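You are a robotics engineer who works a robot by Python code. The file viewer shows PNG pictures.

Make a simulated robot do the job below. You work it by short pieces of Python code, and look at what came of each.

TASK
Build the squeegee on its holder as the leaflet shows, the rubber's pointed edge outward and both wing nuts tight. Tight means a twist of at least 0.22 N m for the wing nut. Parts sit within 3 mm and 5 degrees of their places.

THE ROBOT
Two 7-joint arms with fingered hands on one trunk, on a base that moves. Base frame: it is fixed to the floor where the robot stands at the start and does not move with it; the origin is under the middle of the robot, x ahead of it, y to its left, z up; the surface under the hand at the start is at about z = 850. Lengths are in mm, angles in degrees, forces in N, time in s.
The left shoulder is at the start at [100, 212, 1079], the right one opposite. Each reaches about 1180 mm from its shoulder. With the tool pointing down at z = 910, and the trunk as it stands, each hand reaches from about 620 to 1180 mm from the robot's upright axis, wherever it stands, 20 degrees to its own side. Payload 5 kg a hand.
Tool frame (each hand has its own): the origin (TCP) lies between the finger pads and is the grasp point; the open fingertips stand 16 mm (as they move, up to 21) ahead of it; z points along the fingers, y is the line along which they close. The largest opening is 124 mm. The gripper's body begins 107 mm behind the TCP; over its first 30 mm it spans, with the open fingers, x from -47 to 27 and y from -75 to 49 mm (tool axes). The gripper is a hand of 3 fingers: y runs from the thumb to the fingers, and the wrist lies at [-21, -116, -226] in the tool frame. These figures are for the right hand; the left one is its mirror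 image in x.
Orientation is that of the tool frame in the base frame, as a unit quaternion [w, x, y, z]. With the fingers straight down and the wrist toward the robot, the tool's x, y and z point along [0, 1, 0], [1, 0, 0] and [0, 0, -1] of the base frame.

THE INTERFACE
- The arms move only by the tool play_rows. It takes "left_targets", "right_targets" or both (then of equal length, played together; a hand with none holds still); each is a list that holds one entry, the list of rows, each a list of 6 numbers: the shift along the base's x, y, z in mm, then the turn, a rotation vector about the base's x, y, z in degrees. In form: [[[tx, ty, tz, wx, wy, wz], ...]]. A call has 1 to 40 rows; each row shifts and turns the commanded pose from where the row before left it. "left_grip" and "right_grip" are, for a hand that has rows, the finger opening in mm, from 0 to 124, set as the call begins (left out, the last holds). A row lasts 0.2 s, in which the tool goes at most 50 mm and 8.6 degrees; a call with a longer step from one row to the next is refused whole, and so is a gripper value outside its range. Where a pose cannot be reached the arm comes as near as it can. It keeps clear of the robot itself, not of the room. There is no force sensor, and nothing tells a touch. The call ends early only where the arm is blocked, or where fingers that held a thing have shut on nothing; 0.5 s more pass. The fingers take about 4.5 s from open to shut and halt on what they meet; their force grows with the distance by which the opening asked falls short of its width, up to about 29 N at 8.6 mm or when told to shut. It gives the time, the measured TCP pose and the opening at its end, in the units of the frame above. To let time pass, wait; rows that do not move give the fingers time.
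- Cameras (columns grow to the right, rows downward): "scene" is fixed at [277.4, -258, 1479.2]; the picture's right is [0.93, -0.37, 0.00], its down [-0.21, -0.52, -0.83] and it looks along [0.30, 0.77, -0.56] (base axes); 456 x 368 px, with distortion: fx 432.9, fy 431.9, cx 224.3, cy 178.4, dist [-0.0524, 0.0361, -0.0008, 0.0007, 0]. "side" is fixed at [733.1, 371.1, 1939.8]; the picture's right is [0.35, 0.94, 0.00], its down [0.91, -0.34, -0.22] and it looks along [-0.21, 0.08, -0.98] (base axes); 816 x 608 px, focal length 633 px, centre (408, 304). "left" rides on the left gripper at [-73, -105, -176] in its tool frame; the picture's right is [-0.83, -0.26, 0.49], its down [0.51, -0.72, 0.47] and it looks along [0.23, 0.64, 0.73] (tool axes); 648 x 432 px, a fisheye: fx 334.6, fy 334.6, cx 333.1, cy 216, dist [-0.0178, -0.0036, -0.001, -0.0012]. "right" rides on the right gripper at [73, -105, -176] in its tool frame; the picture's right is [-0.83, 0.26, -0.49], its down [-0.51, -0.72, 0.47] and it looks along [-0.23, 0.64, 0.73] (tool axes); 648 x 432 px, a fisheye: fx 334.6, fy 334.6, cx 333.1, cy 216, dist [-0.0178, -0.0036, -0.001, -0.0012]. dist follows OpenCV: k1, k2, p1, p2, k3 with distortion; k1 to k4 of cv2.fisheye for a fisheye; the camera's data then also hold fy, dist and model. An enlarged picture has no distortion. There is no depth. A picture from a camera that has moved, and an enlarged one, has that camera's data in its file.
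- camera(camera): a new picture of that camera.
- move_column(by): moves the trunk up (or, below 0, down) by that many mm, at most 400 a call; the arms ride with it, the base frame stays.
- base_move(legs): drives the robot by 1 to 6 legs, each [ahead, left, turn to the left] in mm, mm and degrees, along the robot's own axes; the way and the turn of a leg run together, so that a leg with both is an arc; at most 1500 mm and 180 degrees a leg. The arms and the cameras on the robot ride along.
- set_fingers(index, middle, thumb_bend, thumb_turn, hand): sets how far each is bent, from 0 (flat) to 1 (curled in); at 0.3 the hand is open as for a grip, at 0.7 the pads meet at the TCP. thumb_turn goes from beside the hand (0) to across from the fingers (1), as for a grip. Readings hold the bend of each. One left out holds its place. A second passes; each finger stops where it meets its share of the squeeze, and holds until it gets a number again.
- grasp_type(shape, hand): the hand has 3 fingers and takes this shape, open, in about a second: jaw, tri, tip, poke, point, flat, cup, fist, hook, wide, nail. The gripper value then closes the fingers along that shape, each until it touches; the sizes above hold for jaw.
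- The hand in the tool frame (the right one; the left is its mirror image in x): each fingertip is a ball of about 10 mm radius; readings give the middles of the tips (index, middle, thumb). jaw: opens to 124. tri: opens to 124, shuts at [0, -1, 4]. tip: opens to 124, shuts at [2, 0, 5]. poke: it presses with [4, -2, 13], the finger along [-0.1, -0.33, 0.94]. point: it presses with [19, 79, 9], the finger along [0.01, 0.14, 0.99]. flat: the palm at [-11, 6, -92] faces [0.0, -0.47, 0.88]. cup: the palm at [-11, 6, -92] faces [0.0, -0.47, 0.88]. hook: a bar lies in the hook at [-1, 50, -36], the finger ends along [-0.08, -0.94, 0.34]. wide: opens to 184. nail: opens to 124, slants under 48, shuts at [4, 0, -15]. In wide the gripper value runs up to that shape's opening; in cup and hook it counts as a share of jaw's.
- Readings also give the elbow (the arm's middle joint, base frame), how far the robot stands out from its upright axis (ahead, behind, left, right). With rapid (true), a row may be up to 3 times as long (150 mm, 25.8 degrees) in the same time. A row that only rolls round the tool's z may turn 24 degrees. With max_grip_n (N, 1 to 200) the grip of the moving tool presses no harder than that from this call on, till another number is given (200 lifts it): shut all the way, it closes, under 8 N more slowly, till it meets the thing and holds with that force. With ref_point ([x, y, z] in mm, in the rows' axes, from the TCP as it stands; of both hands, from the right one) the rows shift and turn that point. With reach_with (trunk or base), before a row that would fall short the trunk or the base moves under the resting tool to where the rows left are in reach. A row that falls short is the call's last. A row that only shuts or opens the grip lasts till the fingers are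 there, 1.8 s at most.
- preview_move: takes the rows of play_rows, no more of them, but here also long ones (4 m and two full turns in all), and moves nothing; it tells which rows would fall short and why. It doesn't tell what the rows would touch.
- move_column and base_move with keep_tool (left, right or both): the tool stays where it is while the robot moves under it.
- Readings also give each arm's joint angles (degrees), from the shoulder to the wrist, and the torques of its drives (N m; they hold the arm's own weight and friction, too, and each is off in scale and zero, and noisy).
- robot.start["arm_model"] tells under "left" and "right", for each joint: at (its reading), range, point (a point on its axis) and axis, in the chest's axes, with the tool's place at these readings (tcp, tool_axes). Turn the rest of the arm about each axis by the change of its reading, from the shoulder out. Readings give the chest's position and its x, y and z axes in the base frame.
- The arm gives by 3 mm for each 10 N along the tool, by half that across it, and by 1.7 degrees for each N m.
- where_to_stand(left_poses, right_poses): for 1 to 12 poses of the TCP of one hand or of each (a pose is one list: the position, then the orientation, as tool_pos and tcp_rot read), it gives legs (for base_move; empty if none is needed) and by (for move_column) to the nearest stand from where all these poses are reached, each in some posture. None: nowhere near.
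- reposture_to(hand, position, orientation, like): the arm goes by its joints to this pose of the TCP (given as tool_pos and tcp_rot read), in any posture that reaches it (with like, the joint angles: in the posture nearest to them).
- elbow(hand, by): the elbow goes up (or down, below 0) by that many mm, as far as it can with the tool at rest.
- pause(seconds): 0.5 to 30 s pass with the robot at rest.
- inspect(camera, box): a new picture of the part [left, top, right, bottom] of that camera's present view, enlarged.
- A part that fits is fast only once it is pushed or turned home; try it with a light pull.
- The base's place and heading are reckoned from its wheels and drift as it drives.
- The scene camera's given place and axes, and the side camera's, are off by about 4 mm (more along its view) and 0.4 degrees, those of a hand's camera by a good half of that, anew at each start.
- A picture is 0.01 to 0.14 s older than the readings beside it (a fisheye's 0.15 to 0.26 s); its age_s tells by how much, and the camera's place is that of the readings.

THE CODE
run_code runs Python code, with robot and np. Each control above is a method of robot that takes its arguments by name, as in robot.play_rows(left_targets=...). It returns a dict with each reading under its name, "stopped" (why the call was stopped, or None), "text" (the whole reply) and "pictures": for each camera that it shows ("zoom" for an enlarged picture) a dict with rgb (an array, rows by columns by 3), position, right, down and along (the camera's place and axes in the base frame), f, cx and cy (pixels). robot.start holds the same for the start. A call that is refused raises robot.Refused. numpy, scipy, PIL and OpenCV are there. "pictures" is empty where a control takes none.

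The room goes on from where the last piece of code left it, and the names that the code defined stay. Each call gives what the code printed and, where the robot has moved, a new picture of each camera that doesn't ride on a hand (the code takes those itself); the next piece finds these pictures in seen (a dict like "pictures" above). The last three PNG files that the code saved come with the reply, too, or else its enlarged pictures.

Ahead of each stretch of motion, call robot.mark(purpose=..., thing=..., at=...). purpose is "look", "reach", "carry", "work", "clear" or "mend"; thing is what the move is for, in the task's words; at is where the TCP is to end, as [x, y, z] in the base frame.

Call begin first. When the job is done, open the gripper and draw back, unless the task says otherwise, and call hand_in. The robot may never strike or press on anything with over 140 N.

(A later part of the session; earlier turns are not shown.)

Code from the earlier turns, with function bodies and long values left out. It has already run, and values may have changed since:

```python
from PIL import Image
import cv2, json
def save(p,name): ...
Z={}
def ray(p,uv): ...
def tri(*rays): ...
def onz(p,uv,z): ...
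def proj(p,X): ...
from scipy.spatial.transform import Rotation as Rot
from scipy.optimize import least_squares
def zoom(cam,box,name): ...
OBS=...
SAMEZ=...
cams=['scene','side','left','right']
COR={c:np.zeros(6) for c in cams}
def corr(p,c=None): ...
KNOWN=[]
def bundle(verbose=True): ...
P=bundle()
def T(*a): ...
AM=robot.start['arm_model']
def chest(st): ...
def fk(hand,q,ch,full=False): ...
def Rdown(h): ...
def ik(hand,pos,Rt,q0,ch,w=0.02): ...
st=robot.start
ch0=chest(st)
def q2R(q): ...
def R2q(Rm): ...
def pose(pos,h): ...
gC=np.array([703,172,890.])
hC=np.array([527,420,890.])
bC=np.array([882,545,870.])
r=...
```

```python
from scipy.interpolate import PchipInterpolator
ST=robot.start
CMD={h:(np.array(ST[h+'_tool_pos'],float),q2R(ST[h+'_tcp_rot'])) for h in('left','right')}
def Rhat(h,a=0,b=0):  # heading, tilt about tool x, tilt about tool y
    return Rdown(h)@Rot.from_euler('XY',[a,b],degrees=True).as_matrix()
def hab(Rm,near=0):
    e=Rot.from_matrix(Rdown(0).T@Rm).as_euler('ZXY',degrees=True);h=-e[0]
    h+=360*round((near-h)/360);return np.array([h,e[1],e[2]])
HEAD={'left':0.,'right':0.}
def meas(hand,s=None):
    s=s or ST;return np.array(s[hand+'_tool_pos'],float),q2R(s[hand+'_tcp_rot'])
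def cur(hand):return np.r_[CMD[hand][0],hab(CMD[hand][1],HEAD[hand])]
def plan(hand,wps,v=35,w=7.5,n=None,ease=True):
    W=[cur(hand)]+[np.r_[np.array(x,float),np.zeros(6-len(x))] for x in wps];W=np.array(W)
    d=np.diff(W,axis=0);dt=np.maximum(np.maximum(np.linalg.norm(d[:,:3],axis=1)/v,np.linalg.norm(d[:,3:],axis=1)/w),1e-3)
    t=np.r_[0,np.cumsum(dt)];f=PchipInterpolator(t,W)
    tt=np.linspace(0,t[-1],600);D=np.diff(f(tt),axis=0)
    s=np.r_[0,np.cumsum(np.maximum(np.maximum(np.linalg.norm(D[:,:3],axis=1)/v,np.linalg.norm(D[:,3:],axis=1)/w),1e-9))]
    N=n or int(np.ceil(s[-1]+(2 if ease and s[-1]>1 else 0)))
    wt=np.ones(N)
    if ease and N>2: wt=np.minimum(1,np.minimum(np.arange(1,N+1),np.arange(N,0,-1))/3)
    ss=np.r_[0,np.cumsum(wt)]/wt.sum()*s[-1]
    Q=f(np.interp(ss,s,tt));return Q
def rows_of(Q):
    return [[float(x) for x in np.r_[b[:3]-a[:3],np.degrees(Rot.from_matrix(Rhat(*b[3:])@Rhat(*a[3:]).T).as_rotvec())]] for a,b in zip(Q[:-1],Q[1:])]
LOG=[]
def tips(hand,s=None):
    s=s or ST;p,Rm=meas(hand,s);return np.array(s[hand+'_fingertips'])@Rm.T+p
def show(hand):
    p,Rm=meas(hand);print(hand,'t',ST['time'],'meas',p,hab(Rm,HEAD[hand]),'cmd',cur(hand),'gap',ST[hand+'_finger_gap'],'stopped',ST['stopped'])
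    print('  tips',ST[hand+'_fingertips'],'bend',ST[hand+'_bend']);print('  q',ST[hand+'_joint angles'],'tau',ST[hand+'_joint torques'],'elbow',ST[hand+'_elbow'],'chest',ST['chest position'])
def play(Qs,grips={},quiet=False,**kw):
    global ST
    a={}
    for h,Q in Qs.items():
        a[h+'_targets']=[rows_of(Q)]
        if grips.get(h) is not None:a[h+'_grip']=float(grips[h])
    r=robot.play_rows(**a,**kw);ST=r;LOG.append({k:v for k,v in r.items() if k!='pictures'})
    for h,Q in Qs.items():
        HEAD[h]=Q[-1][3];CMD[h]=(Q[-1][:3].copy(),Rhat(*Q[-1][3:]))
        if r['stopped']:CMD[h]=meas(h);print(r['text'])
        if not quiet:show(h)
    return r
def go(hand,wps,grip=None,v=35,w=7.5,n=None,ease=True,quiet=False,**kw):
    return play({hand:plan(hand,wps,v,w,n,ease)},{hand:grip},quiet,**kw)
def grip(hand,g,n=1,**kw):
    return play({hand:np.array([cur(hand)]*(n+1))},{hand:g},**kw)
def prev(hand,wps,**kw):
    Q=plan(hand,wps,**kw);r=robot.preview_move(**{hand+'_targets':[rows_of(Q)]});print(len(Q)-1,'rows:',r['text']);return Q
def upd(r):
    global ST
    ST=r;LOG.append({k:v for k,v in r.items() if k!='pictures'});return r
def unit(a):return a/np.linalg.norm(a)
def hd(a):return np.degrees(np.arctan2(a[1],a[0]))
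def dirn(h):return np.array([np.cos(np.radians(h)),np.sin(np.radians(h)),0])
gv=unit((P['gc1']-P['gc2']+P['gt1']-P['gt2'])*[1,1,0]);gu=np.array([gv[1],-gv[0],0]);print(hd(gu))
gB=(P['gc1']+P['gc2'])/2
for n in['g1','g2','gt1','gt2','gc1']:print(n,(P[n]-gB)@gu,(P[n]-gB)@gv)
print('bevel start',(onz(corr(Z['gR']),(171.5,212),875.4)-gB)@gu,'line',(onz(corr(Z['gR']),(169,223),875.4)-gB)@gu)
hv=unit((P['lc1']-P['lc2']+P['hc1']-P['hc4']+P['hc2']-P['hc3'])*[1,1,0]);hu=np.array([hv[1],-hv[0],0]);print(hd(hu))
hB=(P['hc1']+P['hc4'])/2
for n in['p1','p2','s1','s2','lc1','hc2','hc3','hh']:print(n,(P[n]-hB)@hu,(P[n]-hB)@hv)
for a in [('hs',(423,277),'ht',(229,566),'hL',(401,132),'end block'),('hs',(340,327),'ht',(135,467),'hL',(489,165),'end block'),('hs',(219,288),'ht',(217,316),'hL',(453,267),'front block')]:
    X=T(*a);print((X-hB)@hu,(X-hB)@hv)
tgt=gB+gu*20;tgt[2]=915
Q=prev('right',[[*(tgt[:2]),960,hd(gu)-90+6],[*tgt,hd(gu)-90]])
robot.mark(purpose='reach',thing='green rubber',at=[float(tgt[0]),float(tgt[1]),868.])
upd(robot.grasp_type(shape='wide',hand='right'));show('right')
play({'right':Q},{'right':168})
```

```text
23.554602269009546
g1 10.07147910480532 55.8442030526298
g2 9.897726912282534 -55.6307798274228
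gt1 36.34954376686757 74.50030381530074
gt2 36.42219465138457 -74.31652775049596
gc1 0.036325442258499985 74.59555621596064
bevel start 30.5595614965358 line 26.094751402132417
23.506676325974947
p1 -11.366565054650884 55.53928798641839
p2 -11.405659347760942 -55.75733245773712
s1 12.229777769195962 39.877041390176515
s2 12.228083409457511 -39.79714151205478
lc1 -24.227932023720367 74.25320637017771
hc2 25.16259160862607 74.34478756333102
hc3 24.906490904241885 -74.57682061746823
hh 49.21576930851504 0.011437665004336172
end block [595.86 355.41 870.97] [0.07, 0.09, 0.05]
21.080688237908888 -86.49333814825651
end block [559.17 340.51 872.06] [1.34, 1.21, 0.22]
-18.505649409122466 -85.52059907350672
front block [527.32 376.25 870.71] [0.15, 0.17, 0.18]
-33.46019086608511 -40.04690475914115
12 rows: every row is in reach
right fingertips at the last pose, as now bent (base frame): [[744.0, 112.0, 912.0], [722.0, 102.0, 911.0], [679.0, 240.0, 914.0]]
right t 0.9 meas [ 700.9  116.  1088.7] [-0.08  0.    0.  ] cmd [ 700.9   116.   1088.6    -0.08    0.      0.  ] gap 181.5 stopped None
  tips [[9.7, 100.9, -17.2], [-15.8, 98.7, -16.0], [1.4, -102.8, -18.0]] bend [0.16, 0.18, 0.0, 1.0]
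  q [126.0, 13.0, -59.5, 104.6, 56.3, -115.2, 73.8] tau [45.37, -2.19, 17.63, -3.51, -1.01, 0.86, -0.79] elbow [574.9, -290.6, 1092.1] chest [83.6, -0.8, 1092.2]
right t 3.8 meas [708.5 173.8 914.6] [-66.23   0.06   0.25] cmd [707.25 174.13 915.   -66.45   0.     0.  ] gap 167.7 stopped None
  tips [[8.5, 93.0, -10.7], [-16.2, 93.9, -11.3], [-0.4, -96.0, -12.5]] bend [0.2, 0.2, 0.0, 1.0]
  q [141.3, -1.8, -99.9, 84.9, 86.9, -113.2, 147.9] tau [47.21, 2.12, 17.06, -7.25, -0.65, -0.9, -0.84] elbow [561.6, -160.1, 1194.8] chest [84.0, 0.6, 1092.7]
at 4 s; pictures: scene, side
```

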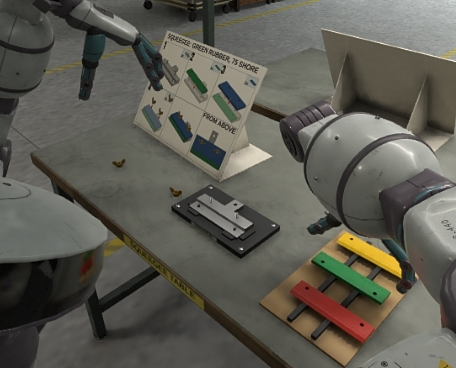

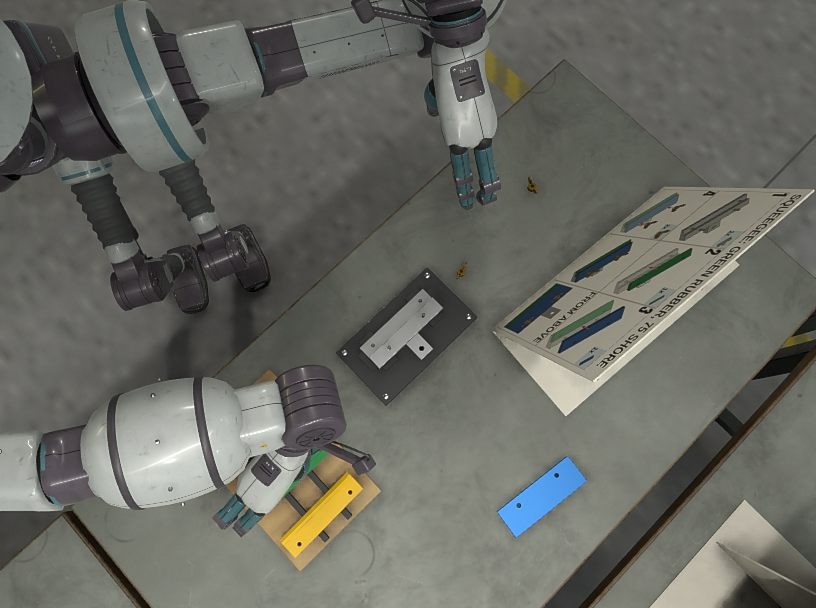

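```python
def cam(c,name=None):
    p=dict(robot.camera(camera=c)['pictures'][c]);p['cam']=c
    if name:Z[name]=p;save(p,name+'.png')
    return p
def look(c,X,half,name):
    p=cam(c);uv=proj(corr(p),X)[0];H,W=p['rgb'].shape[:2]
    hy=half*H/W if c in('scene','side') else half
    u=np.clip(uv[0],half,W-half);v=np.clip(uv[1],hy,H-hy)
    return zoom(c,[u-half,v-hy,u+half,v+hy],name)
def overlay(name,pts,out=None,scale=1):
    p=corr(Z[name]);im=np.ascontiguousarray(np.asarray(p['rgb']).astype(np.uint8)).copy()
    if scale!=1: im=cv2.resize(im,None,fx=scale,fy=scale,interpolation=cv2.INTER_CUBIC)
    for uv in proj(p,np.array(pts)):
        uv=(uv+.5)*scale-.5
        if np.all(np.abs(uv)<5000):cv2.drawMarker(im,(int(round(uv[0])),int(round(uv[1]))),(255,0,255),cv2.MARKER_CROSS,9,1)
    Image.fromarray(im).save((out or name)+'.png')
cam('right','R1')
look('right',gB+gu*18,135,'gR2')
pts=[P[n] for n in['g1','g2','gc1','gc2','gt1','gt2','y1','r1']]
print(proj(corr(Z['gR2']),pts))
overlay('gR2',pts+list(tips('right')))
look('left',gB+gu*18+[0,0,20],60,'gL2');overlay('gL2',pts+list(tips('right')))
```

```text
[[308.96 443.67]
 [392.6  181.4 ]
 [316.07 518.07]
 [419.9  160.03]
 [211.2  475.32]
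 [351.2  125.13]
 [ 44.21 304.68]
 [494.77 470.44]]
at 4 s; pictures: R1.png, gR2.png, gL2.png
```

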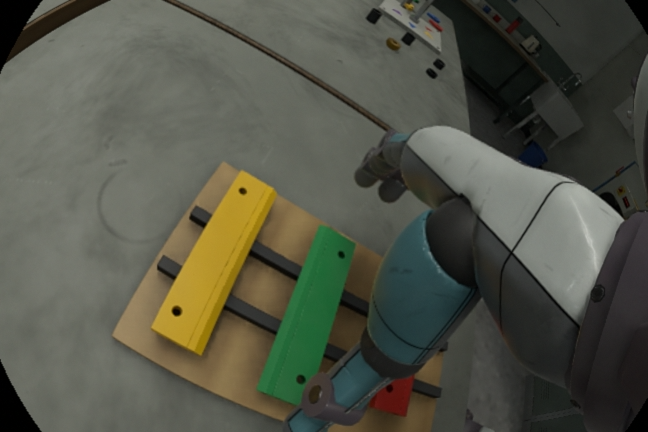

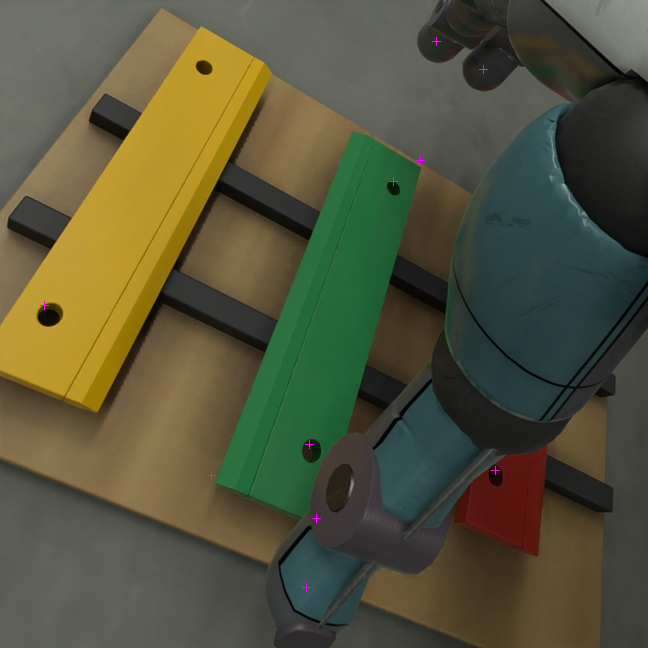

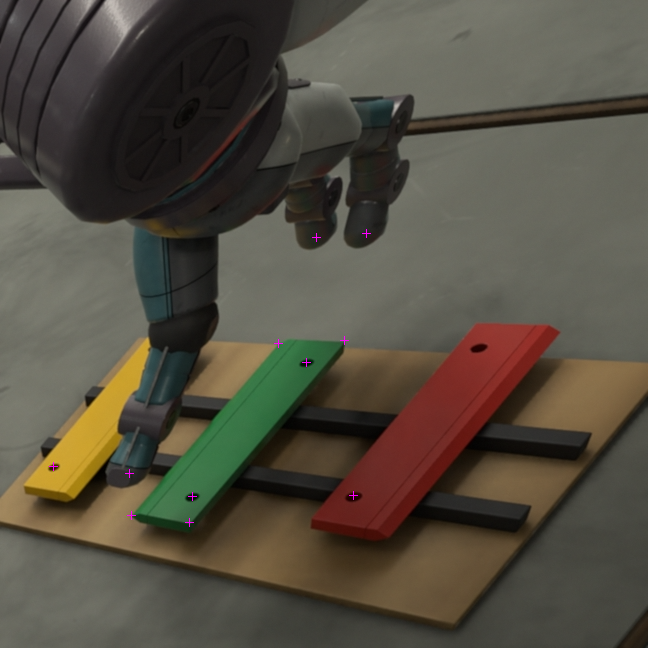

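```python
def crop(name,c,half=40,scale=8,out='crop',marks=[]):
    im=Image.fromarray(np.asarray(Z[name]['rgb']).astype(np.uint8));x0,y0=int(c[0]-half),int(c[1]-half)
    im=np.array(im.crop((x0,y0,x0+2*half,y0+2*half)).resize((2*half*scale,)*2,Image.BICUBIC))
    im=(255*(im/255.)**0.7).astype(np.uint8)
    for x in range(-(-x0//10)*10,x0+2*half,10):
        X=int((x-x0+.5)*scale);cv2.line(im,(X,0),(X,8),(255,255,0),1);cv2.putText(im,str(x),(X-12,20),0,.35,(255,255,0),1)
    for y in range(-(-y0//10)*10,y0+2*half,10):
        Y=int((y-y0+.5)*scale);cv2.line(im,(0,Y),(8,Y),(255,255,0),1);cv2.putText(im,str(y),(10,Y+4),0,.35,(255,255,0),1)
    for m in marks:cv2.drawMarker(im,(int((m[0]-x0+.5)*scale),int((m[1]-y0+.5)*scale)),(255,0,255),cv2.MARKER_CROSS,11,1)
    if out:Image.fromarray(im).save(out+'.png')
    return im
def sheet(items,out='sheet',half=25,scale=6,cols=3):
    ims=[crop(n,uv,half,scale,None,[uv]) for n,uv in items]
    while len(ims)%cols:ims.append(ims[0]*0)
    Image.fromarray(np.vstack([np.hstack(ims[i:i+cols]) for i in range(0,len(ims),cols)])).save(out+'.png')
new={'g1':(311.5,450.5),'g2':(393,188),'gc2':(420.5,166.5),'gt1':(215.5,484),'gt2':(352.5,131.5),'y1':(50,314.5),'r1':(496,475.5)}
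sheet([('gR2',v) for v in new.values()]+[('gR2',(438,41)),('gR2',(484,69))])
for n,uv in new.items():OBS[n]['gR2']=uv
tp=tips('right')
KNOWN+=[('gR2',(438,41),tp[0],.7),('gR2',(484,69),tp[1],.7),('gL2',(315,230),tp[0],1.0),('gL2',(364,227),tp[1],1.0)]
P=bundle()
```

```text
rms 0.6450485027829472
{'scene': array([ 1.51,  3.06, -0.58, -0.17,  0.03, -0.18]), 'side': array([ 0.15, -0.65,  1.46,  0.04, -0.11,  0.08]), 'left': array([-0.82,  4.54, -3.93, -0.09,  0.02,  0.1 ]), 'right': array([-1.29, -2.07, -3.82, -0.13, -0.13,  0.09])}
g1 [673.94 223.37 873.31]
g2 [718.61 120.75 873.3 ]
gc1 [657.16 236.64 873.21]
gc2 [717.07  99.29 873.2 ]
gt2 [750.52 114.21 869.44]
gt1 [690.47 251.23 870.05]
y1 [764.11 257.64 873.29]
r1 [611.75 176.23 873.28]
b1 [858.16 583.97 858.16]
b2 [880.09 507.2  858.13]
bc1 [836.24 613.55 858.09]
bc2 [883.63 627.13 858.07]
bc3 [924.67 483.67 857.95]
bc4 [877.21 470.17 858.05]
bb4 [877.65 470.26 850.31]
bb1 [836.64 614.04 850.34]
p1 [506.74 475.59 878.33]
p2 [551.33 373.12 878.3 ]
s1 [534.75 470.61 895.06]
s2 [566.69 397.26 895.06]
lc1 [487.39 487.68 871.28]
lc2 [547.14 350.85 871.42]
hc1 [509.65 497.35 879.25]
hc2 [532.83 507.56 879.31]
hc3 [592.3  370.35 879.24]
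hc4 [569.29 360.7  879.29]
hh [584.76 448.77 875.98]
rv [560.09 545.64 865.47]
n1 [373.73 744.79 859.6 ]
n2 [478.55 564.68 859.53]
at 4 s; pictures: sheet.png
```

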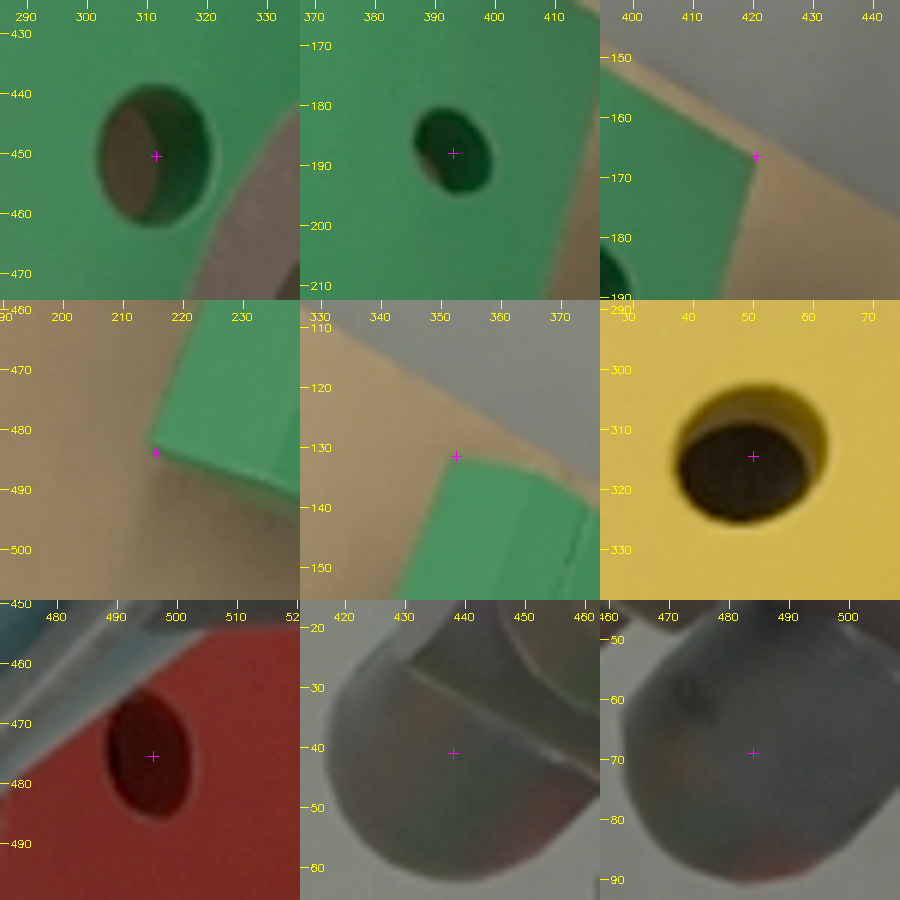

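```python
OBS['gt1']['gR2']=(214,482);OBS['gt2']['gR2']=(351,131.5);OBS['r1']['gR2']=(495.3,475.3);OBS['g1']['gR2']=(311.2,450.3);OBS['g2']['gR2']=(393,187.7)
P=bundle(False)
def frames():
    global gv,gu,gB,hv,hu,hB
    gv=unit((P['gc1']-P['gc2']+P['gt1']-P['gt2']+P['g1']-P['g2'])*[1,1,0]);gu=np.array([gv[1],-gv[0],0]);gB=(P['gc1']+P['gc2'])/2
    hv=unit((P['lc1']-P['lc2']+P['hc1']-P['hc4']+P['hc2']-P['hc3'])*[1,1,0]);hu=np.array([hv[1],-hv[0],0]);hB=(P['hc1']+P['hc4'])/2
frames();print(gB,hd(gu),hB,hd(hu))
tgt=gB+gu*(20.3-0.7)-gv*0.8;tgt[2]=gB[2]-6.3
robot.mark(purpose='reach',thing='green rubber',at=tgt.tolist())
go('right',[[*tgt,hd(gu)-90]],v=20)
grip('right',135,max_grip_n=15)
print(tips('right'))
look('right',gB+gu*18,150,'gR3')
look('scene',gB+gu*18,50,'gS3')
look('left',gB+gu*18,54,'gL3')
```

```text
[687.16 167.8  872.91] 23.584062939242596 [539.44 429.02 878.93] 23.53715164903456
right t 5.3 meas [707.3 176.2 868.3] [-66.1    0.06   0.25] cmd [705.45 174.91 866.61 -66.42   0.     0.  ] gap 167.7 stopped None
  tips [[8.5, 93.0, -10.7], [-16.2, 93.9, -11.3], [-0.4, -96.0, -12.5]] bend [0.2, 0.2, 0.0, 1.0]
  q [138.0, -2.3, -102.0, 85.5, 84.7, -111.1, 149.8] tau [46.63, 0.52, 16.12, -7.3, -0.53, -0.83, -0.84] elbow [569.0, -155.3, 1170.9] chest [83.9, -0.3, 1093.1]
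right t 6.8 meas [704.9 177.  868.2] [-66.1   -0.05   0.22] cmd [705.45 174.91 866.61 -66.42   0.     0.  ] gap 145.0 stopped None
  tips [[8.4, 80.9, -1.7], [-15.8, 80.9, 0.6], [1.2, -85.7, -5.0]] bend [0.27, 0.26, 0.0, 1.0]
  q [138.1, -2.3, -101.9, 85.5, 84.7, -111.2, 149.8] tau [46.54, 1.59, 16.16, -6.95, -0.78, -0.87, -0.79] elbow [566.6, -156.8, 1173.7] chest [83.8, -0.5, 1092.8]
[[745.35 106.44 870.  ]
 [723.23  96.64 867.61]
 [671.26 255.83 873.13]]
at 7 s; pictures: scene, side, gR3.png, gS3.png, gL3.png
```

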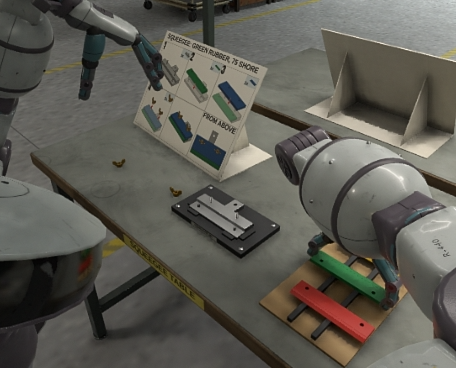

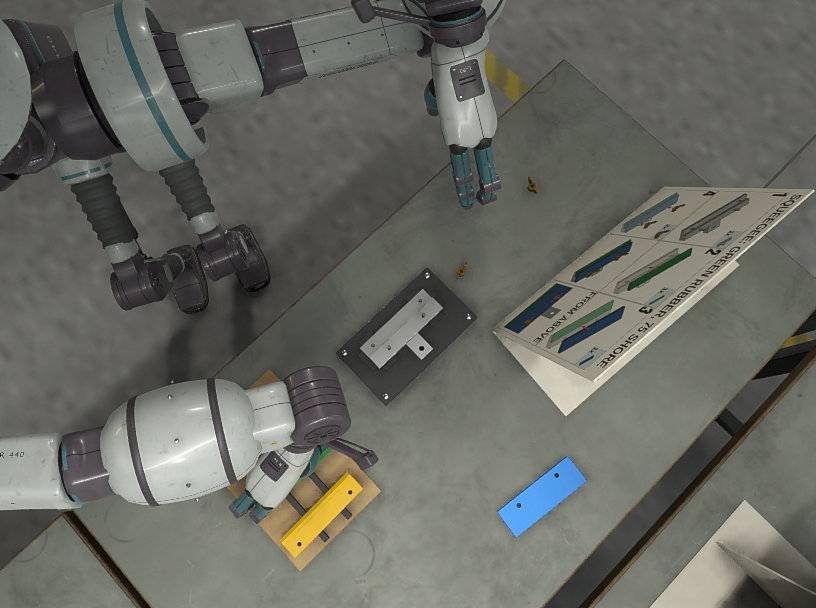

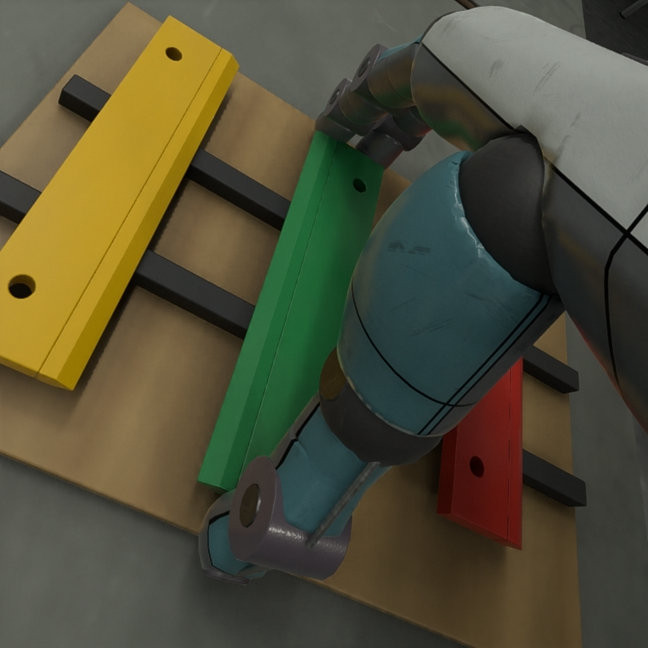

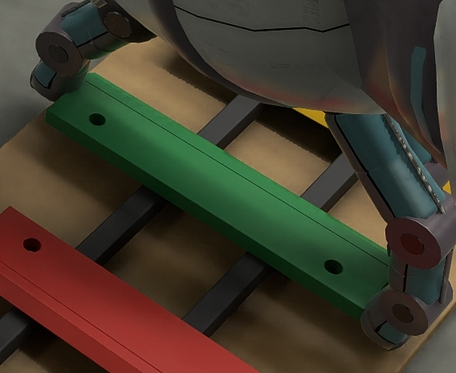

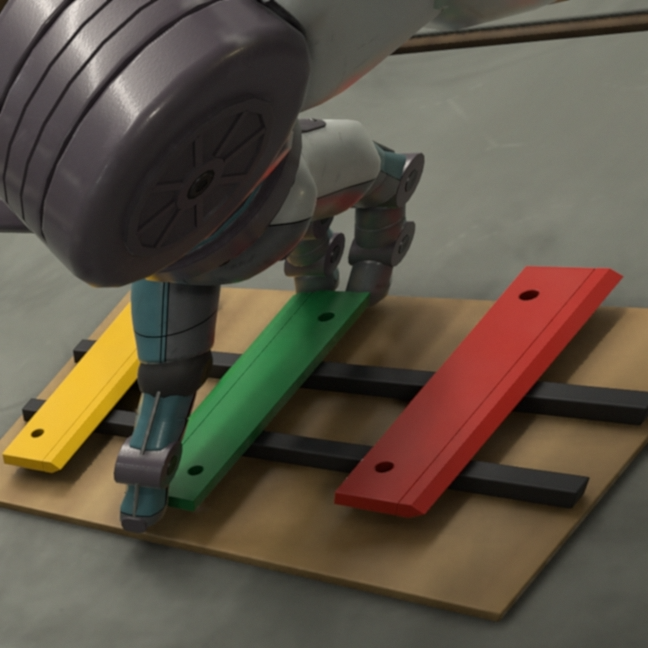

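```python
def blob(name,uv,r=16,dark=True,chan=None,frac=.5):
    im=np.asarray(Z[name]['rgb']).astype(float);g=im.max(2) if chan is None else im[...,chan]
    x0,y0=max(int(uv[0])-r,0),max(int(uv[1])-r,0);g=g[y0:y0+2*r+1,x0:x0+2*r+1]
    g=cv2.resize(g,None,fx=4,fy=4,interpolation=cv2.INTER_CUBIC)
    c=(int((uv[0]-x0+.5)*4),int((uv[1]-y0+.5)*4))
    bg=np.median(np.r_[g[0],g[-1],g[:,0],g[:,-1]]);fg=np.median(g[c[1]-8:c[1]+9,c[0]-8:c[0]+9])
    m=((g-bg)/(fg-bg)>frac).astype(np.uint8)
    n,lab=cv2.connectedComponents(m);m=(lab==lab[c[1],c[0]]).astype(np.uint8)
    cs=max(cv2.findContours(m,cv2.RETR_EXTERNAL,cv2.CHAIN_APPROX_NONE)[0],key=len)
    (x,y),(a,b),an=cv2.fitEllipse(cs);out=((x+.5)/4-.5+x0,(y+.5)/4-.5+y0)
    if np.hypot(out[0]-uv[0],out[1]-uv[1])>2.5:print('blob far',name,uv,out,a/4,b/4);return uv
    return out
a1=T('gS3',blob('gS3',(97,120),13),'gL3',blob('gL3',(195.5,470),11),'g1');a2=T('gS3',blob('gS3',(333.5,267),13),'gL3',blob('gL3',(326,317),11),'gR3',blob('gR3',(360,185),11),'g2')
print(P['g1'],P['g2'])
OBS['y1']['gR3']=(22,287);OBS['r1']['gR3']=blob('gR3',(476.5,466.5));print(proj(corr(Z['gR3']),[P['y1'],P['r1']]))
p,Rm=meas('right');GH=np.array([Rm.T@(a-p) for a in(a1,a2)]);print(GH)
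c=cur('right')
pc=(P['p1']+P['p2'])/2;hH=hd(hu)+90
place=pc-Rdown(hH)@GH.mean(0);print(place)
robot.mark(purpose='carry',thing='green rubber',at=place.tolist())
go('right',[[c[0],c[1],c[2]+35,c[3]]],v=18)
look('right',gB+gu*18+[0,0,35],150,'gR4')
look('scene',gB+gu*18+[0,0,35],50,'gS4')
look('left',gB+gu*18+[0,0,35],54,'gL4')
```

```text
g1 [672.34 225.79 874.22] [0.25, 0.25]
g2 [717.48 123.28 873.12] [0.21, 0.41, 0.37]
[673.96 223.24 873.02] [718.69 120.53 873.01]
[[ 21.48 286.47]
 [472.87 464.88]]
[[ -9.98 -57.8   -6.11]
 [-10.24  54.21  -4.92]]
[519.01 421.96 872.46]
right t 8.1 meas [705.1 175.5 902.6] [-66.1    0.06   0.25] cmd [705.45 174.91 901.61 -66.42   0.     0.  ] gap 143.9 stopped None
  tips [[9.5, 81.6, -0.6], [-15.6, 81.4, -0.2], [1.2, -85.7, -5.0]] bend [0.27, 0.26, 0.0, 0.99]
  q [139.9, -1.9, -99.8, 85.4, 85.9, -113.3, 148.7] tau [45.91, 2.07, 16.39, -7.37, -0.82, -0.81, -0.83] elbow [564.4, -162.1, 1186.1] chest [84.0, -0.5, 1092.8]
at 8 s; pictures: scene, side, gR4.png, gS4.png, gL4.png
```

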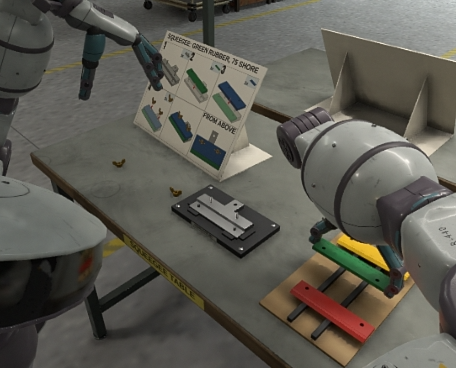

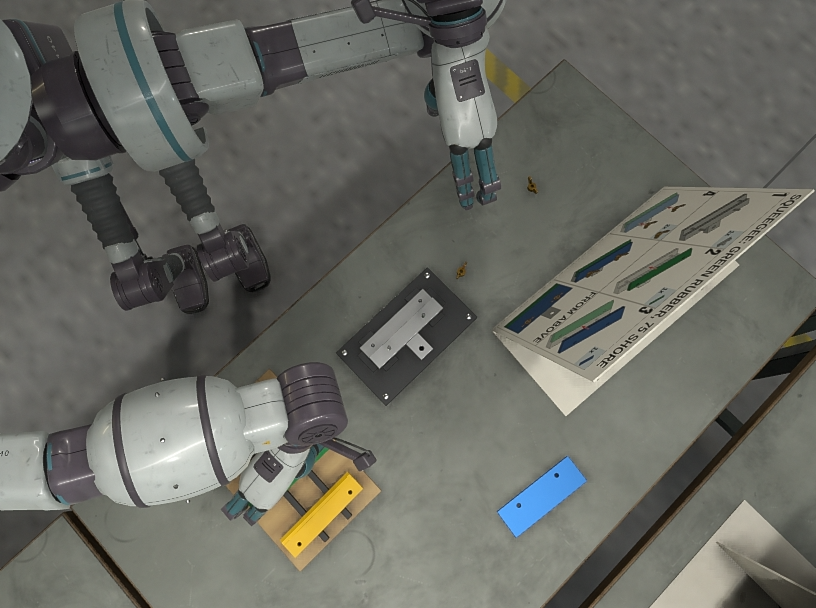

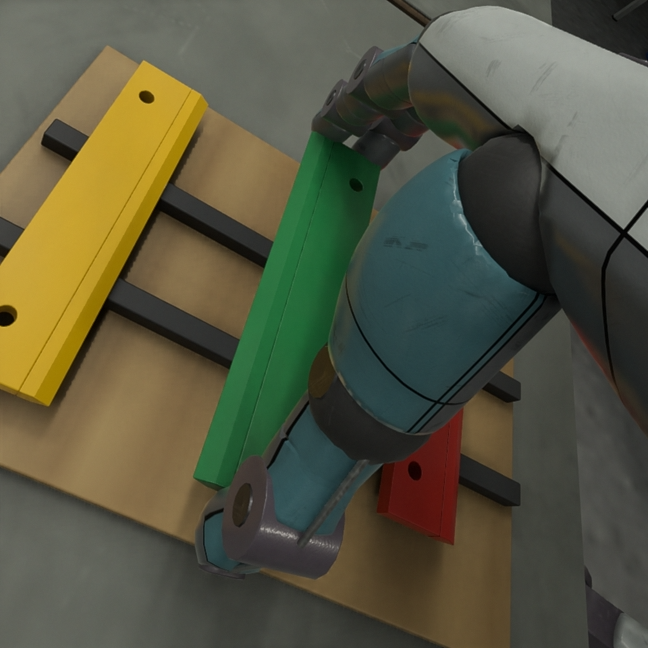

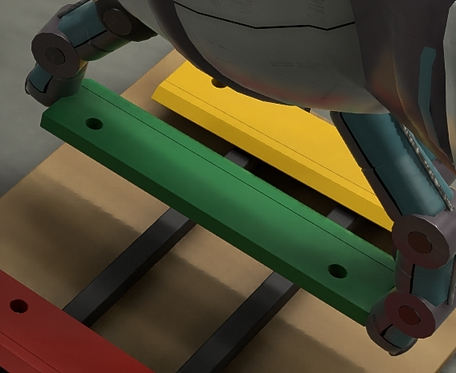

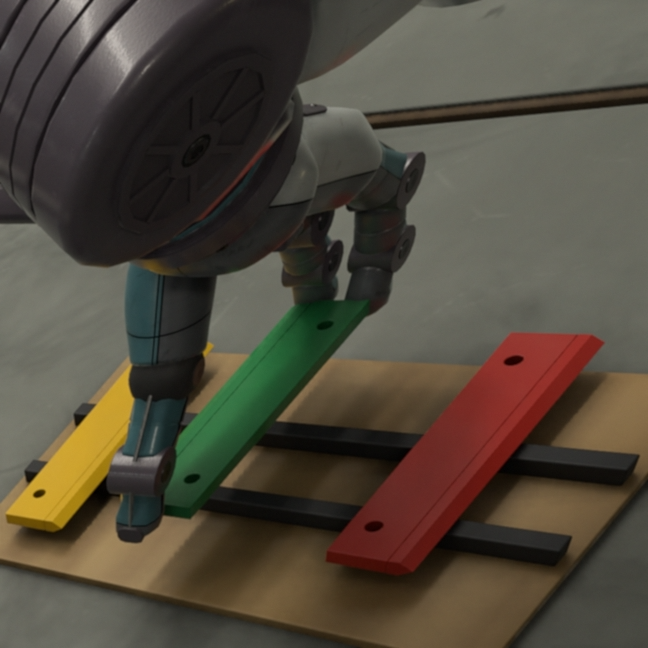

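```python
a1=T('gS4',blob('gS4',(94,123),13),'gL4',blob('gL4',(192,479),11),'g1');a2=T('gS4',blob('gS4',(338,271),13),'gL4',blob('gL4',(325,325),11),'gR4',blob('gR4',(356,185),11),'g2')
p,Rm=meas('right');GH=np.array([Rm.T@(a-p) for a in(a1,a2)]);print(GH)
OBS['r1']['gR4']=blob('gR4',(415.5,470.5))
OBS['y2']={'gR':blob('gR',(500,79),11),'gR2':blob('gR2',(204,67),13,frac=.35),'gR3':blob('gR3',(173.5,54),13,frac=.35),'gR4':blob('gR4',(146.5,97),13,frac=.35),'gL':(138.5,306)};SAMEZ[0].append('y2')
P=bundle(False);frames();print(COR,hB)
pc=(P['p1']+P['p2'])/2;hH=hd(hu)+90
place=pc+[0,0,1]-Rdown(hH)@GH.mean(0);print(place)
c=cur('right')
Q=prev('right',[[c[0]-15,c[1]+25,930,c[3]+20],[place[0]+8,place[1]-25,930,hH-12],[place[0]-1,place[1],897,hH]])
robot.mark(purpose='carry',thing='green rubber',at=place.tolist())
play({'right':Q})
look('right',hB+[0,0,10],150,'hR5')
look('left',hB+[0,0,10],70,'hL5')
look('side',hB+[0,0,10],68,'hT5')
```

```text
g1 [671.98 225.29 908.24] [0.19, 0.19]
g2 [717.38 122.5  906.3 ] [0.35, 0.52, 0.8]
[[-10.09 -58.94  -5.62]
 [-10.23  53.43  -3.8 ]]
{'scene': array([ 1.99,  2.95,  0.38, -0.18,  0.03, -0.17]), 'side': array([-0.15, -0.19,  2.64,  0.04, -0.11,  0.08]), 'left': array([-0.53,  3.84, -3.34, -0.1 ,  0.04,  0.1 ]), 'right': array([-1.27, -2.12, -3.47, -0.14, -0.11,  0.08])} [539.83 428.58 879.41]
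[518.99 422.39 874.75]
26 rows: every row is in reach
right fingertips at the last pose, as now bent (base frame): [[478.0, 493.0, 899.0], [501.0, 502.0, 898.0], [551.0, 344.0, 903.0]]
right t 13.7 meas [519.2 421.3 896.7] [113.79  -0.14   0.09] cmd [517.99 422.39 897.   113.53   0.     0.  ] gap 142.8 stopped None
  tips [[8.4, 81.1, -1.6], [-15.8, 80.5, -0.1], [1.2, -85.7, -5.0]] bend [0.26, 0.26, 0.0, 0.99]
  q [128.1, -7.0, -86.3, 85.7, 105.8, -59.4, -24.6] tau [44.22, -1.37, 20.23, -4.6, 0.78, 1.21, -0.85] elbow [571.6, -118.0, 1094.9] chest [83.8, 0.3, 1091.3]
at 14 s; pictures: scene, side, hR5.png, hL5.png, hT5.png
```

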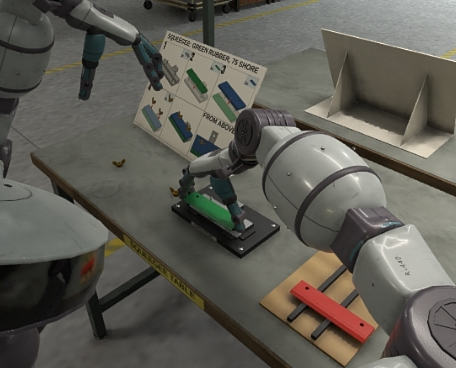

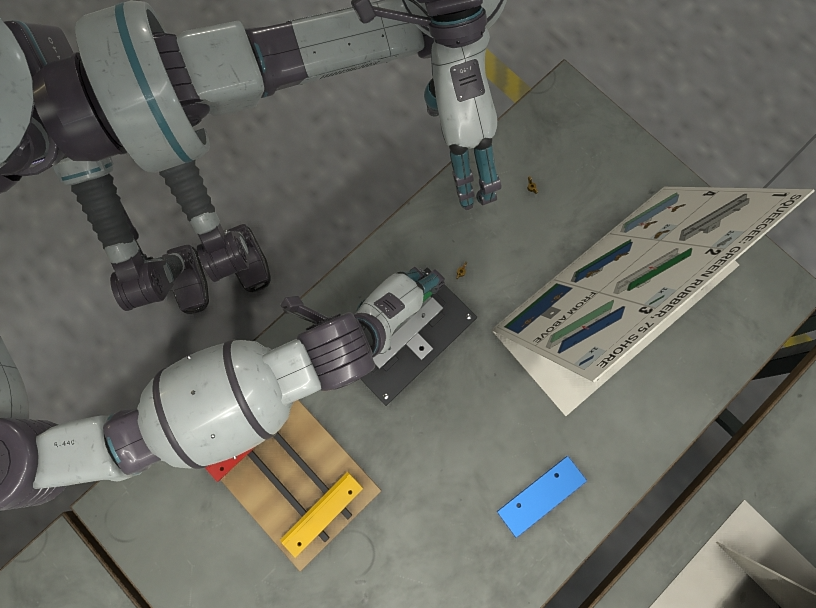

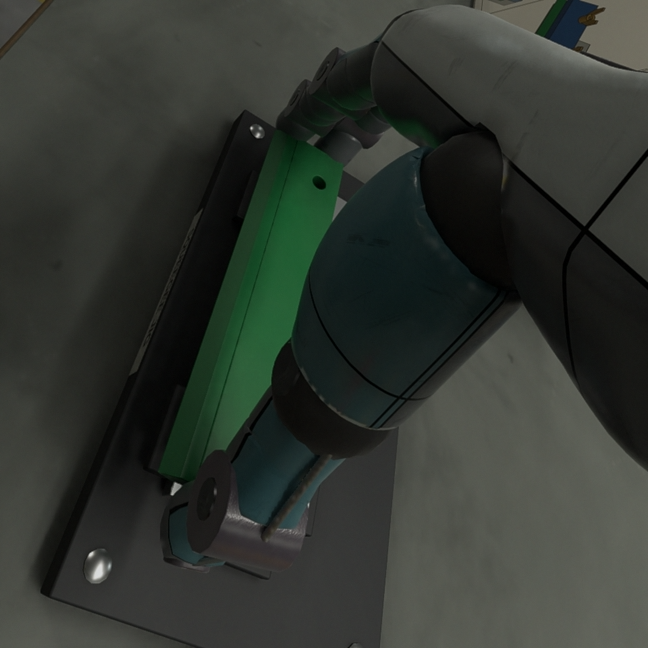

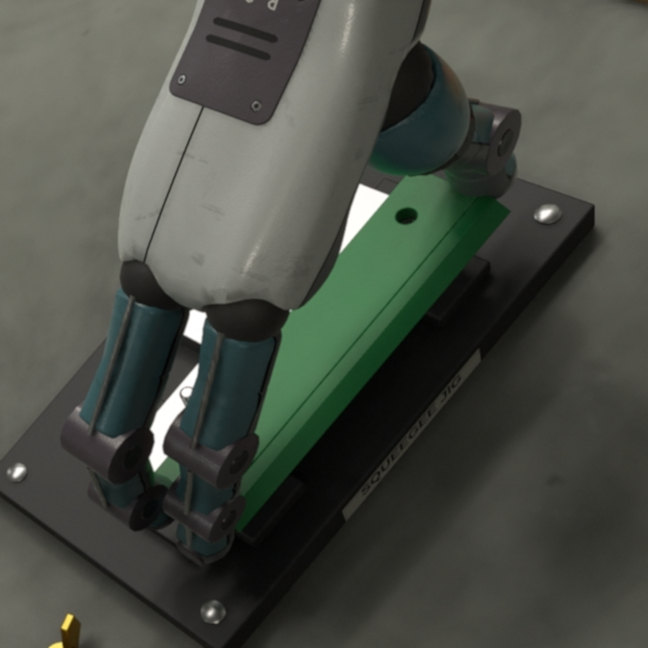

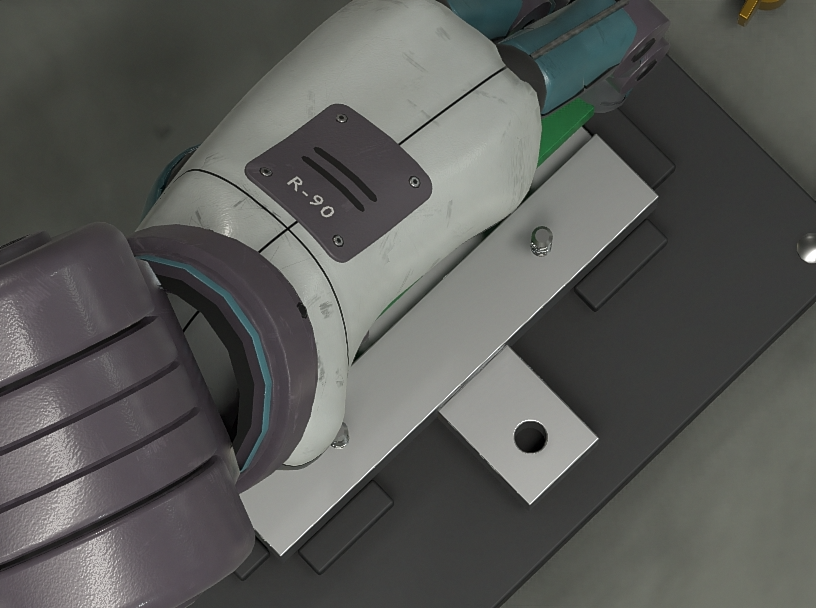

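```python
look('scene',hB-hu*12+[0,0,15],40,'hS5')
im=Image.open('hS5.png');im.resize((im.width*2,im.height*2),Image.BICUBIC).save('hS5.png')
sheet([('hR5',(257,131)),('hR5',(97,566)),('hR5',(319,183)),('hR5',(158,473)),('hR5',(276,129)),('hR5',(172,495)),('hL5',(406,215)),('hL5',(511,210)),('hL5',(243,532)),('hT5',(595,109)),('hL5',(405,177)),('hR5',(343,167))],cols=4,half=20,scale=6)
```

```text
at 14 s; pictures: hS5.png, sheet.png
```

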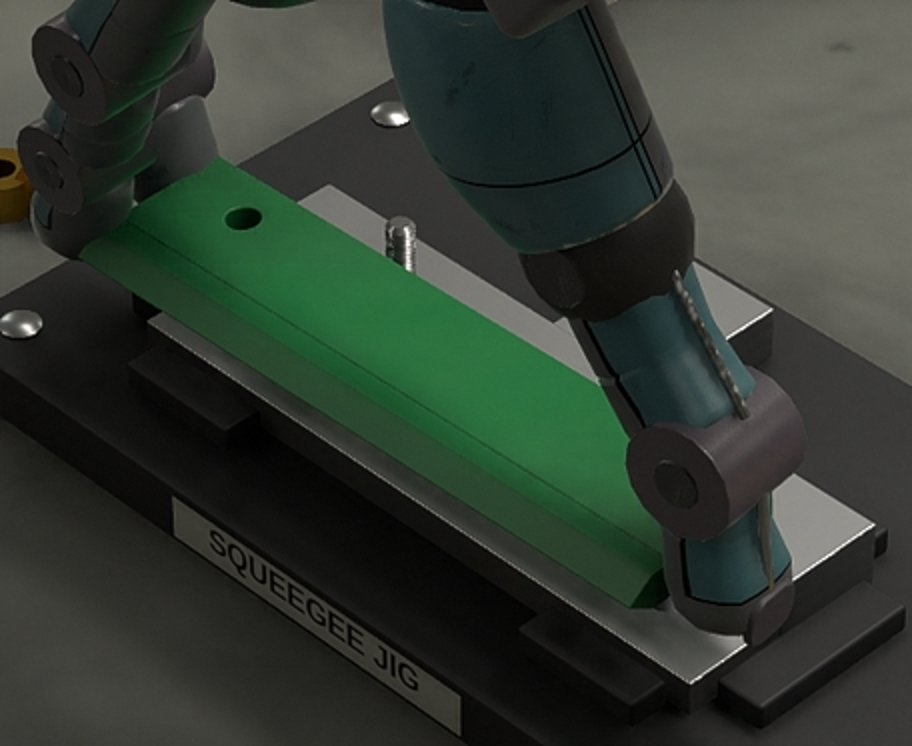

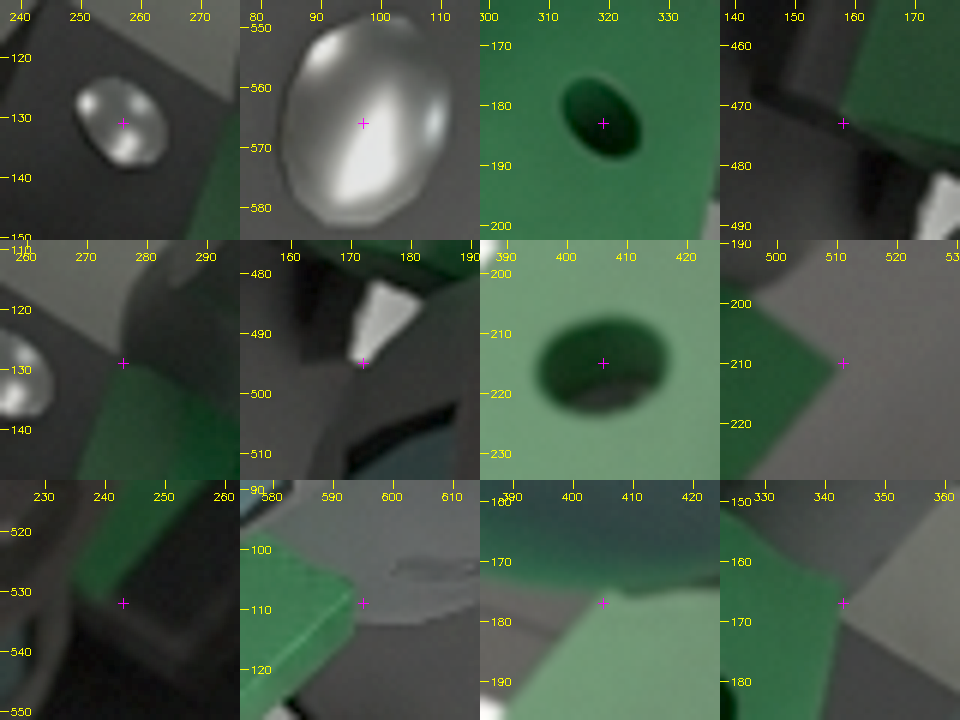

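```python
SHOT={}
def key(p):return (p['cam'],)+tuple(np.round(np.array(p['position'],float),1)) if p['cam'] in('left','right') else None
def corr(p,c=None,s=None):
    if p.get('corrected'):return p
    c=COR[p['cam']] if c is None else c
    s=SHOT.get(key(p),np.zeros(6)) if s is None else s
    c=c+s
    M=np.array([p['right'],p['down'],p['along']],float).T
    U,_,Vt=np.linalg.svd(M);M=U@Vt
    M2=M@Rot.from_rotvec(np.radians(c[3:])).as_matrix()
    q=dict(p);q['position']=np.array(p['position'])+M@c[:3];q['right'],q['down'],q['along']=M2.T;q['corrected']=True
    return q
def bundle(verbose=True):
    names=list(OBS)
    X0=np.array([tri(*[ray(corr(Z[k]),uv) for k,uv in OBS[n].items()])[0] for n in names])
    pics=sorted({k for n in names for k in OBS[n]}|{k[0] for k in KNOWN});keys=sorted({key(Z[k]) for k in pics}-{None})
    idx={k:[i for i,n in enumerate(names) if k in OBS[n]] for k in pics};uvs={k:np.array([OBS[names[i]][k] for i in idx[k]],float).reshape(-1,2) for k in pics}
    ki={k:(keys.index(key(Z[k])) if key(Z[k]) else None) for k in pics};n0=24+6*len(keys)
    def res(x):
        C={c:x[6*i:6*i+6] for i,c in enumerate(cams)};S=x[24:n0].reshape(-1,6);XX=x[n0:].reshape(-1,3);X=dict(zip(names,XX))
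        r=[];Q={k:corr(Z[k],C[Z[k]['cam']],np.zeros(6) if ki[k] is None else S[ki[k]]) for k in pics}
        for k in pics:
            if idx[k]:r+=list(((proj(Q[k],XX[idx[k]])-uvs[k])/0.8).ravel())
        for k,uv,Pk,s in KNOWN:
            o,d=ray(Q[k],uv); r+=list(np.cross(Pk-o,d)/s)
        for g in SAMEZ:
            zs=np.array([X[n][2] for n in g]);r+=list((zs-zs.mean())/0.15)
        for c in cams:
            r+=list(C[c]/(np.array([2.5,2.5,4,.25,.25,.25])*(1 if c in('scene','side') else .6)))
        r+=list((S/[.4,.4,.4,.08,.08,.08]).ravel())
        return np.array(r)
    s=least_squares(res,np.r_[np.concatenate([COR[c] for c in cams]),np.concatenate([SHOT.get(k,np.zeros(6)) for k in keys]),X0.ravel()],loss='soft_l1',f_scale=2,max_nfev=12)
    for i,c in enumerate(cams):COR[c]=s.x[6*i:6*i+6]
    for i,k in enumerate(keys):SHOT[k]=s.x[24+6*i:30+6*i]
    P=dict(zip(names,s.x[n0:].reshape(-1,3)))
    print('rms',np.sqrt(np.mean(s.fun**2)),COR)
    if verbose:
        for k in keys:print(k,SHOT[k])
    return P
OBS['rvFL']={'hR5':(256.8,130.8),'hL':(237.5,545),'hS5':(10.2,162),'nt':(17,554.5)}
OBS['rvFR']={'hR5':(97.5,565.8),'hL':(555.5,166.5),'ht':(57.5,449.5)}
OBS['lc2']['hR5']=(170,495);OBS['lc2']['hS5']=(345.5,341.5);OBS['lc1']['hS5']=(73.5,160.5)
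OBS['jFL']={'hR5':(245,109),'hL':(248,586),'nt':(17,511)}
OBS['jFR']={'hR5':(48,597),'hL':(601,158),'ht':(6,451)}
SAMEZ+=[['rv','rvFL','rvFR'],['jFL','jFR']]
P=bundle();frames();print(hB,P['jFL'],P['bb1'])
def fitbody(obs,X0,R0,prior=(50,20)):
    def res(x):
        Rm=Rot.from_rotvec(np.radians(x[3:])).as_matrix()@R0
        return np.r_[np.concatenate([(proj(corr(Z[k]),X0+x[:3]+Rm@np.array(m,float))[0]-uv)/(0.8) for k,uv,m in obs]),x[:3]/prior[0],x[3:]/prior[1]]
    s=least_squares(res,np.zeros(6),loss='soft_l1',f_scale=2)
    print('res px',s.fun[:-6]*.8,'sd',np.sqrt(np.diag(np.linalg.inv(s.jac.T@s.jac))))
    return X0+s.x[:3],Rot.from_rotvec(np.radians(s.x[3:])).as_matrix()@R0
def H(X):return (np.atleast_2d(X)-hB*[1,1,0])@np.array([hu,hv,[0,0,1]]).T
RH=np.array([hu,hv,[0,0,1]]).T
print('pins',H(P['p1']),H(P['p2']),'ledge',H(P['lc1']))
for n in['g1','g2','gt1','gt2','gc1']:print(n,(P[n]-gB)@gu,(P[n]-gB)@gv,P[n][2]-gB[2])
obs=[('hR5',(318.7,182),(-10,55.9,0)),('hS5',blob('hS5',(121,109),14),(-10,55.9,0)),('hL5',(406,215.5),(-10,-55.9,0)),
('hR5',(157.5,472.5),(-36.5,-74.7,-4)),('hL5',(510,211),(-36.5,-74.7,-4)),('hS5',(315,303.5),(-36.5,-74.7,-4)),
('hR5',(275.5,129),(-36.5,74.7,-4)),('hS5',(39.5,127.5),(-36.5,74.7,-4)),('hL5',(239.5,532.5),(-36.5,74.7,-4)),
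('hT5',(594,107),(0,74.7,0)),('hS5',(110,79),(0,74.7,0)),('hR5',(343,164),(0,74.7,0))]
Xg,Rg=fitbody(obs,hB+[0,0,22],RH)
print('holes',H([Xg+Rg@[-10,55.9,-8],Xg+Rg@[-10,-55.9,-8]]),'rot',np.degrees(Rot.from_matrix(RH.T@Rg).as_rotvec()))
print('tips',H(tips('right')))
```

```text
rms 0.6502679639672215 {'scene': array([ 2.01,  1.74,  1.18, -0.21,  0.01, -0.14]), 'side': array([ 0.03,  0.56,  2.86,  0.1 , -0.1 ,  0.08]), 'left': array([-0.95,  3.37, -3.02, -0.12,  0.08,  0.12]), 'right': array([-2.31, -0.9 , -3.6 , -0.05,  0.04,  0.19])}
('left', np.float64(280.7), np.float64(492.3), np.float64(1316.2)) [ 0.1   0.07 -0.03 -0.02  0.04  0.05]
('left', np.float64(280.9), np.float64(492.2), np.float64(1316.3)) [-0.17  0.09 -0.04 -0.02 -0.02 -0.01]
('right', np.float64(493.3), np.float64(297.3), np.float64(1073.6)) [-0.3   0.15  0.05 -0.09  0.04  0.17]
('right', np.float64(596.2), np.float64(189.5), np.float64(1264.3)) [-0.23 -0.02  0.14  0.06 -0.1  -0.05]
('right', np.float64(728.3), np.float64(302.3), np.float64(1044.3)) [ 0.07 -0.28  0.32  0.04  0.01 -0.  ]
('right', np.float64(728.6), np.float64(300.7), np.float64(1078.0)) [-0.07  0.43 -0.03 -0.08 -0.01 -0.03]
('right', np.float64(732.5), np.float64(299.3), np.float64(1090.5)) [ 0.4  -0.33 -0.71  0.03  0.08  0.01]
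[539.69 429.01 880.14] [451.29 509.72 863.  ] [836.26 613.6  850.79]
pins [[-11.39  55.64 879.22]] [[-11.43 -55.86 879.19]] ledge [[-24.26  74.43 872.35]]
g1 10.097334134529932 55.92158934017583 0.07897956429917485
g2 9.970567834007316 -55.73183911508005 0.10013539719250275
gt1 36.461357811466854 74.56757358252935 -4.073524128366785
gt2 36.61455265517714 -74.4463660248431 -3.918528844051025
gc1 0.013214271593890667 74.71537489249934 0.00011613194931214821
res px [ 0.5  -0.11  1.12  0.22 -0.87  0.82 -0.52 -1.03 -0.9  -0.74 -0.48  0.03
  0.11  0.06  0.49 -0.03  0.82  0.37 -2.45  0.81 -0.21 -0.34  0.28 -0.57] sd [0.11 0.14 0.32 0.22 0.6  0.09]
holes [[-13.35  55.66 894.37]
 [-13.93 -56.1  896.96]] rot [-1.33 -1.11 -0.28]
tips [[-30.62  82.17 898.51]
 [ -6.42  81.68 896.97]
 [-22.68 -84.61 901.5 ]]
at 14 s; pictures: none, as the robot has not moved
```

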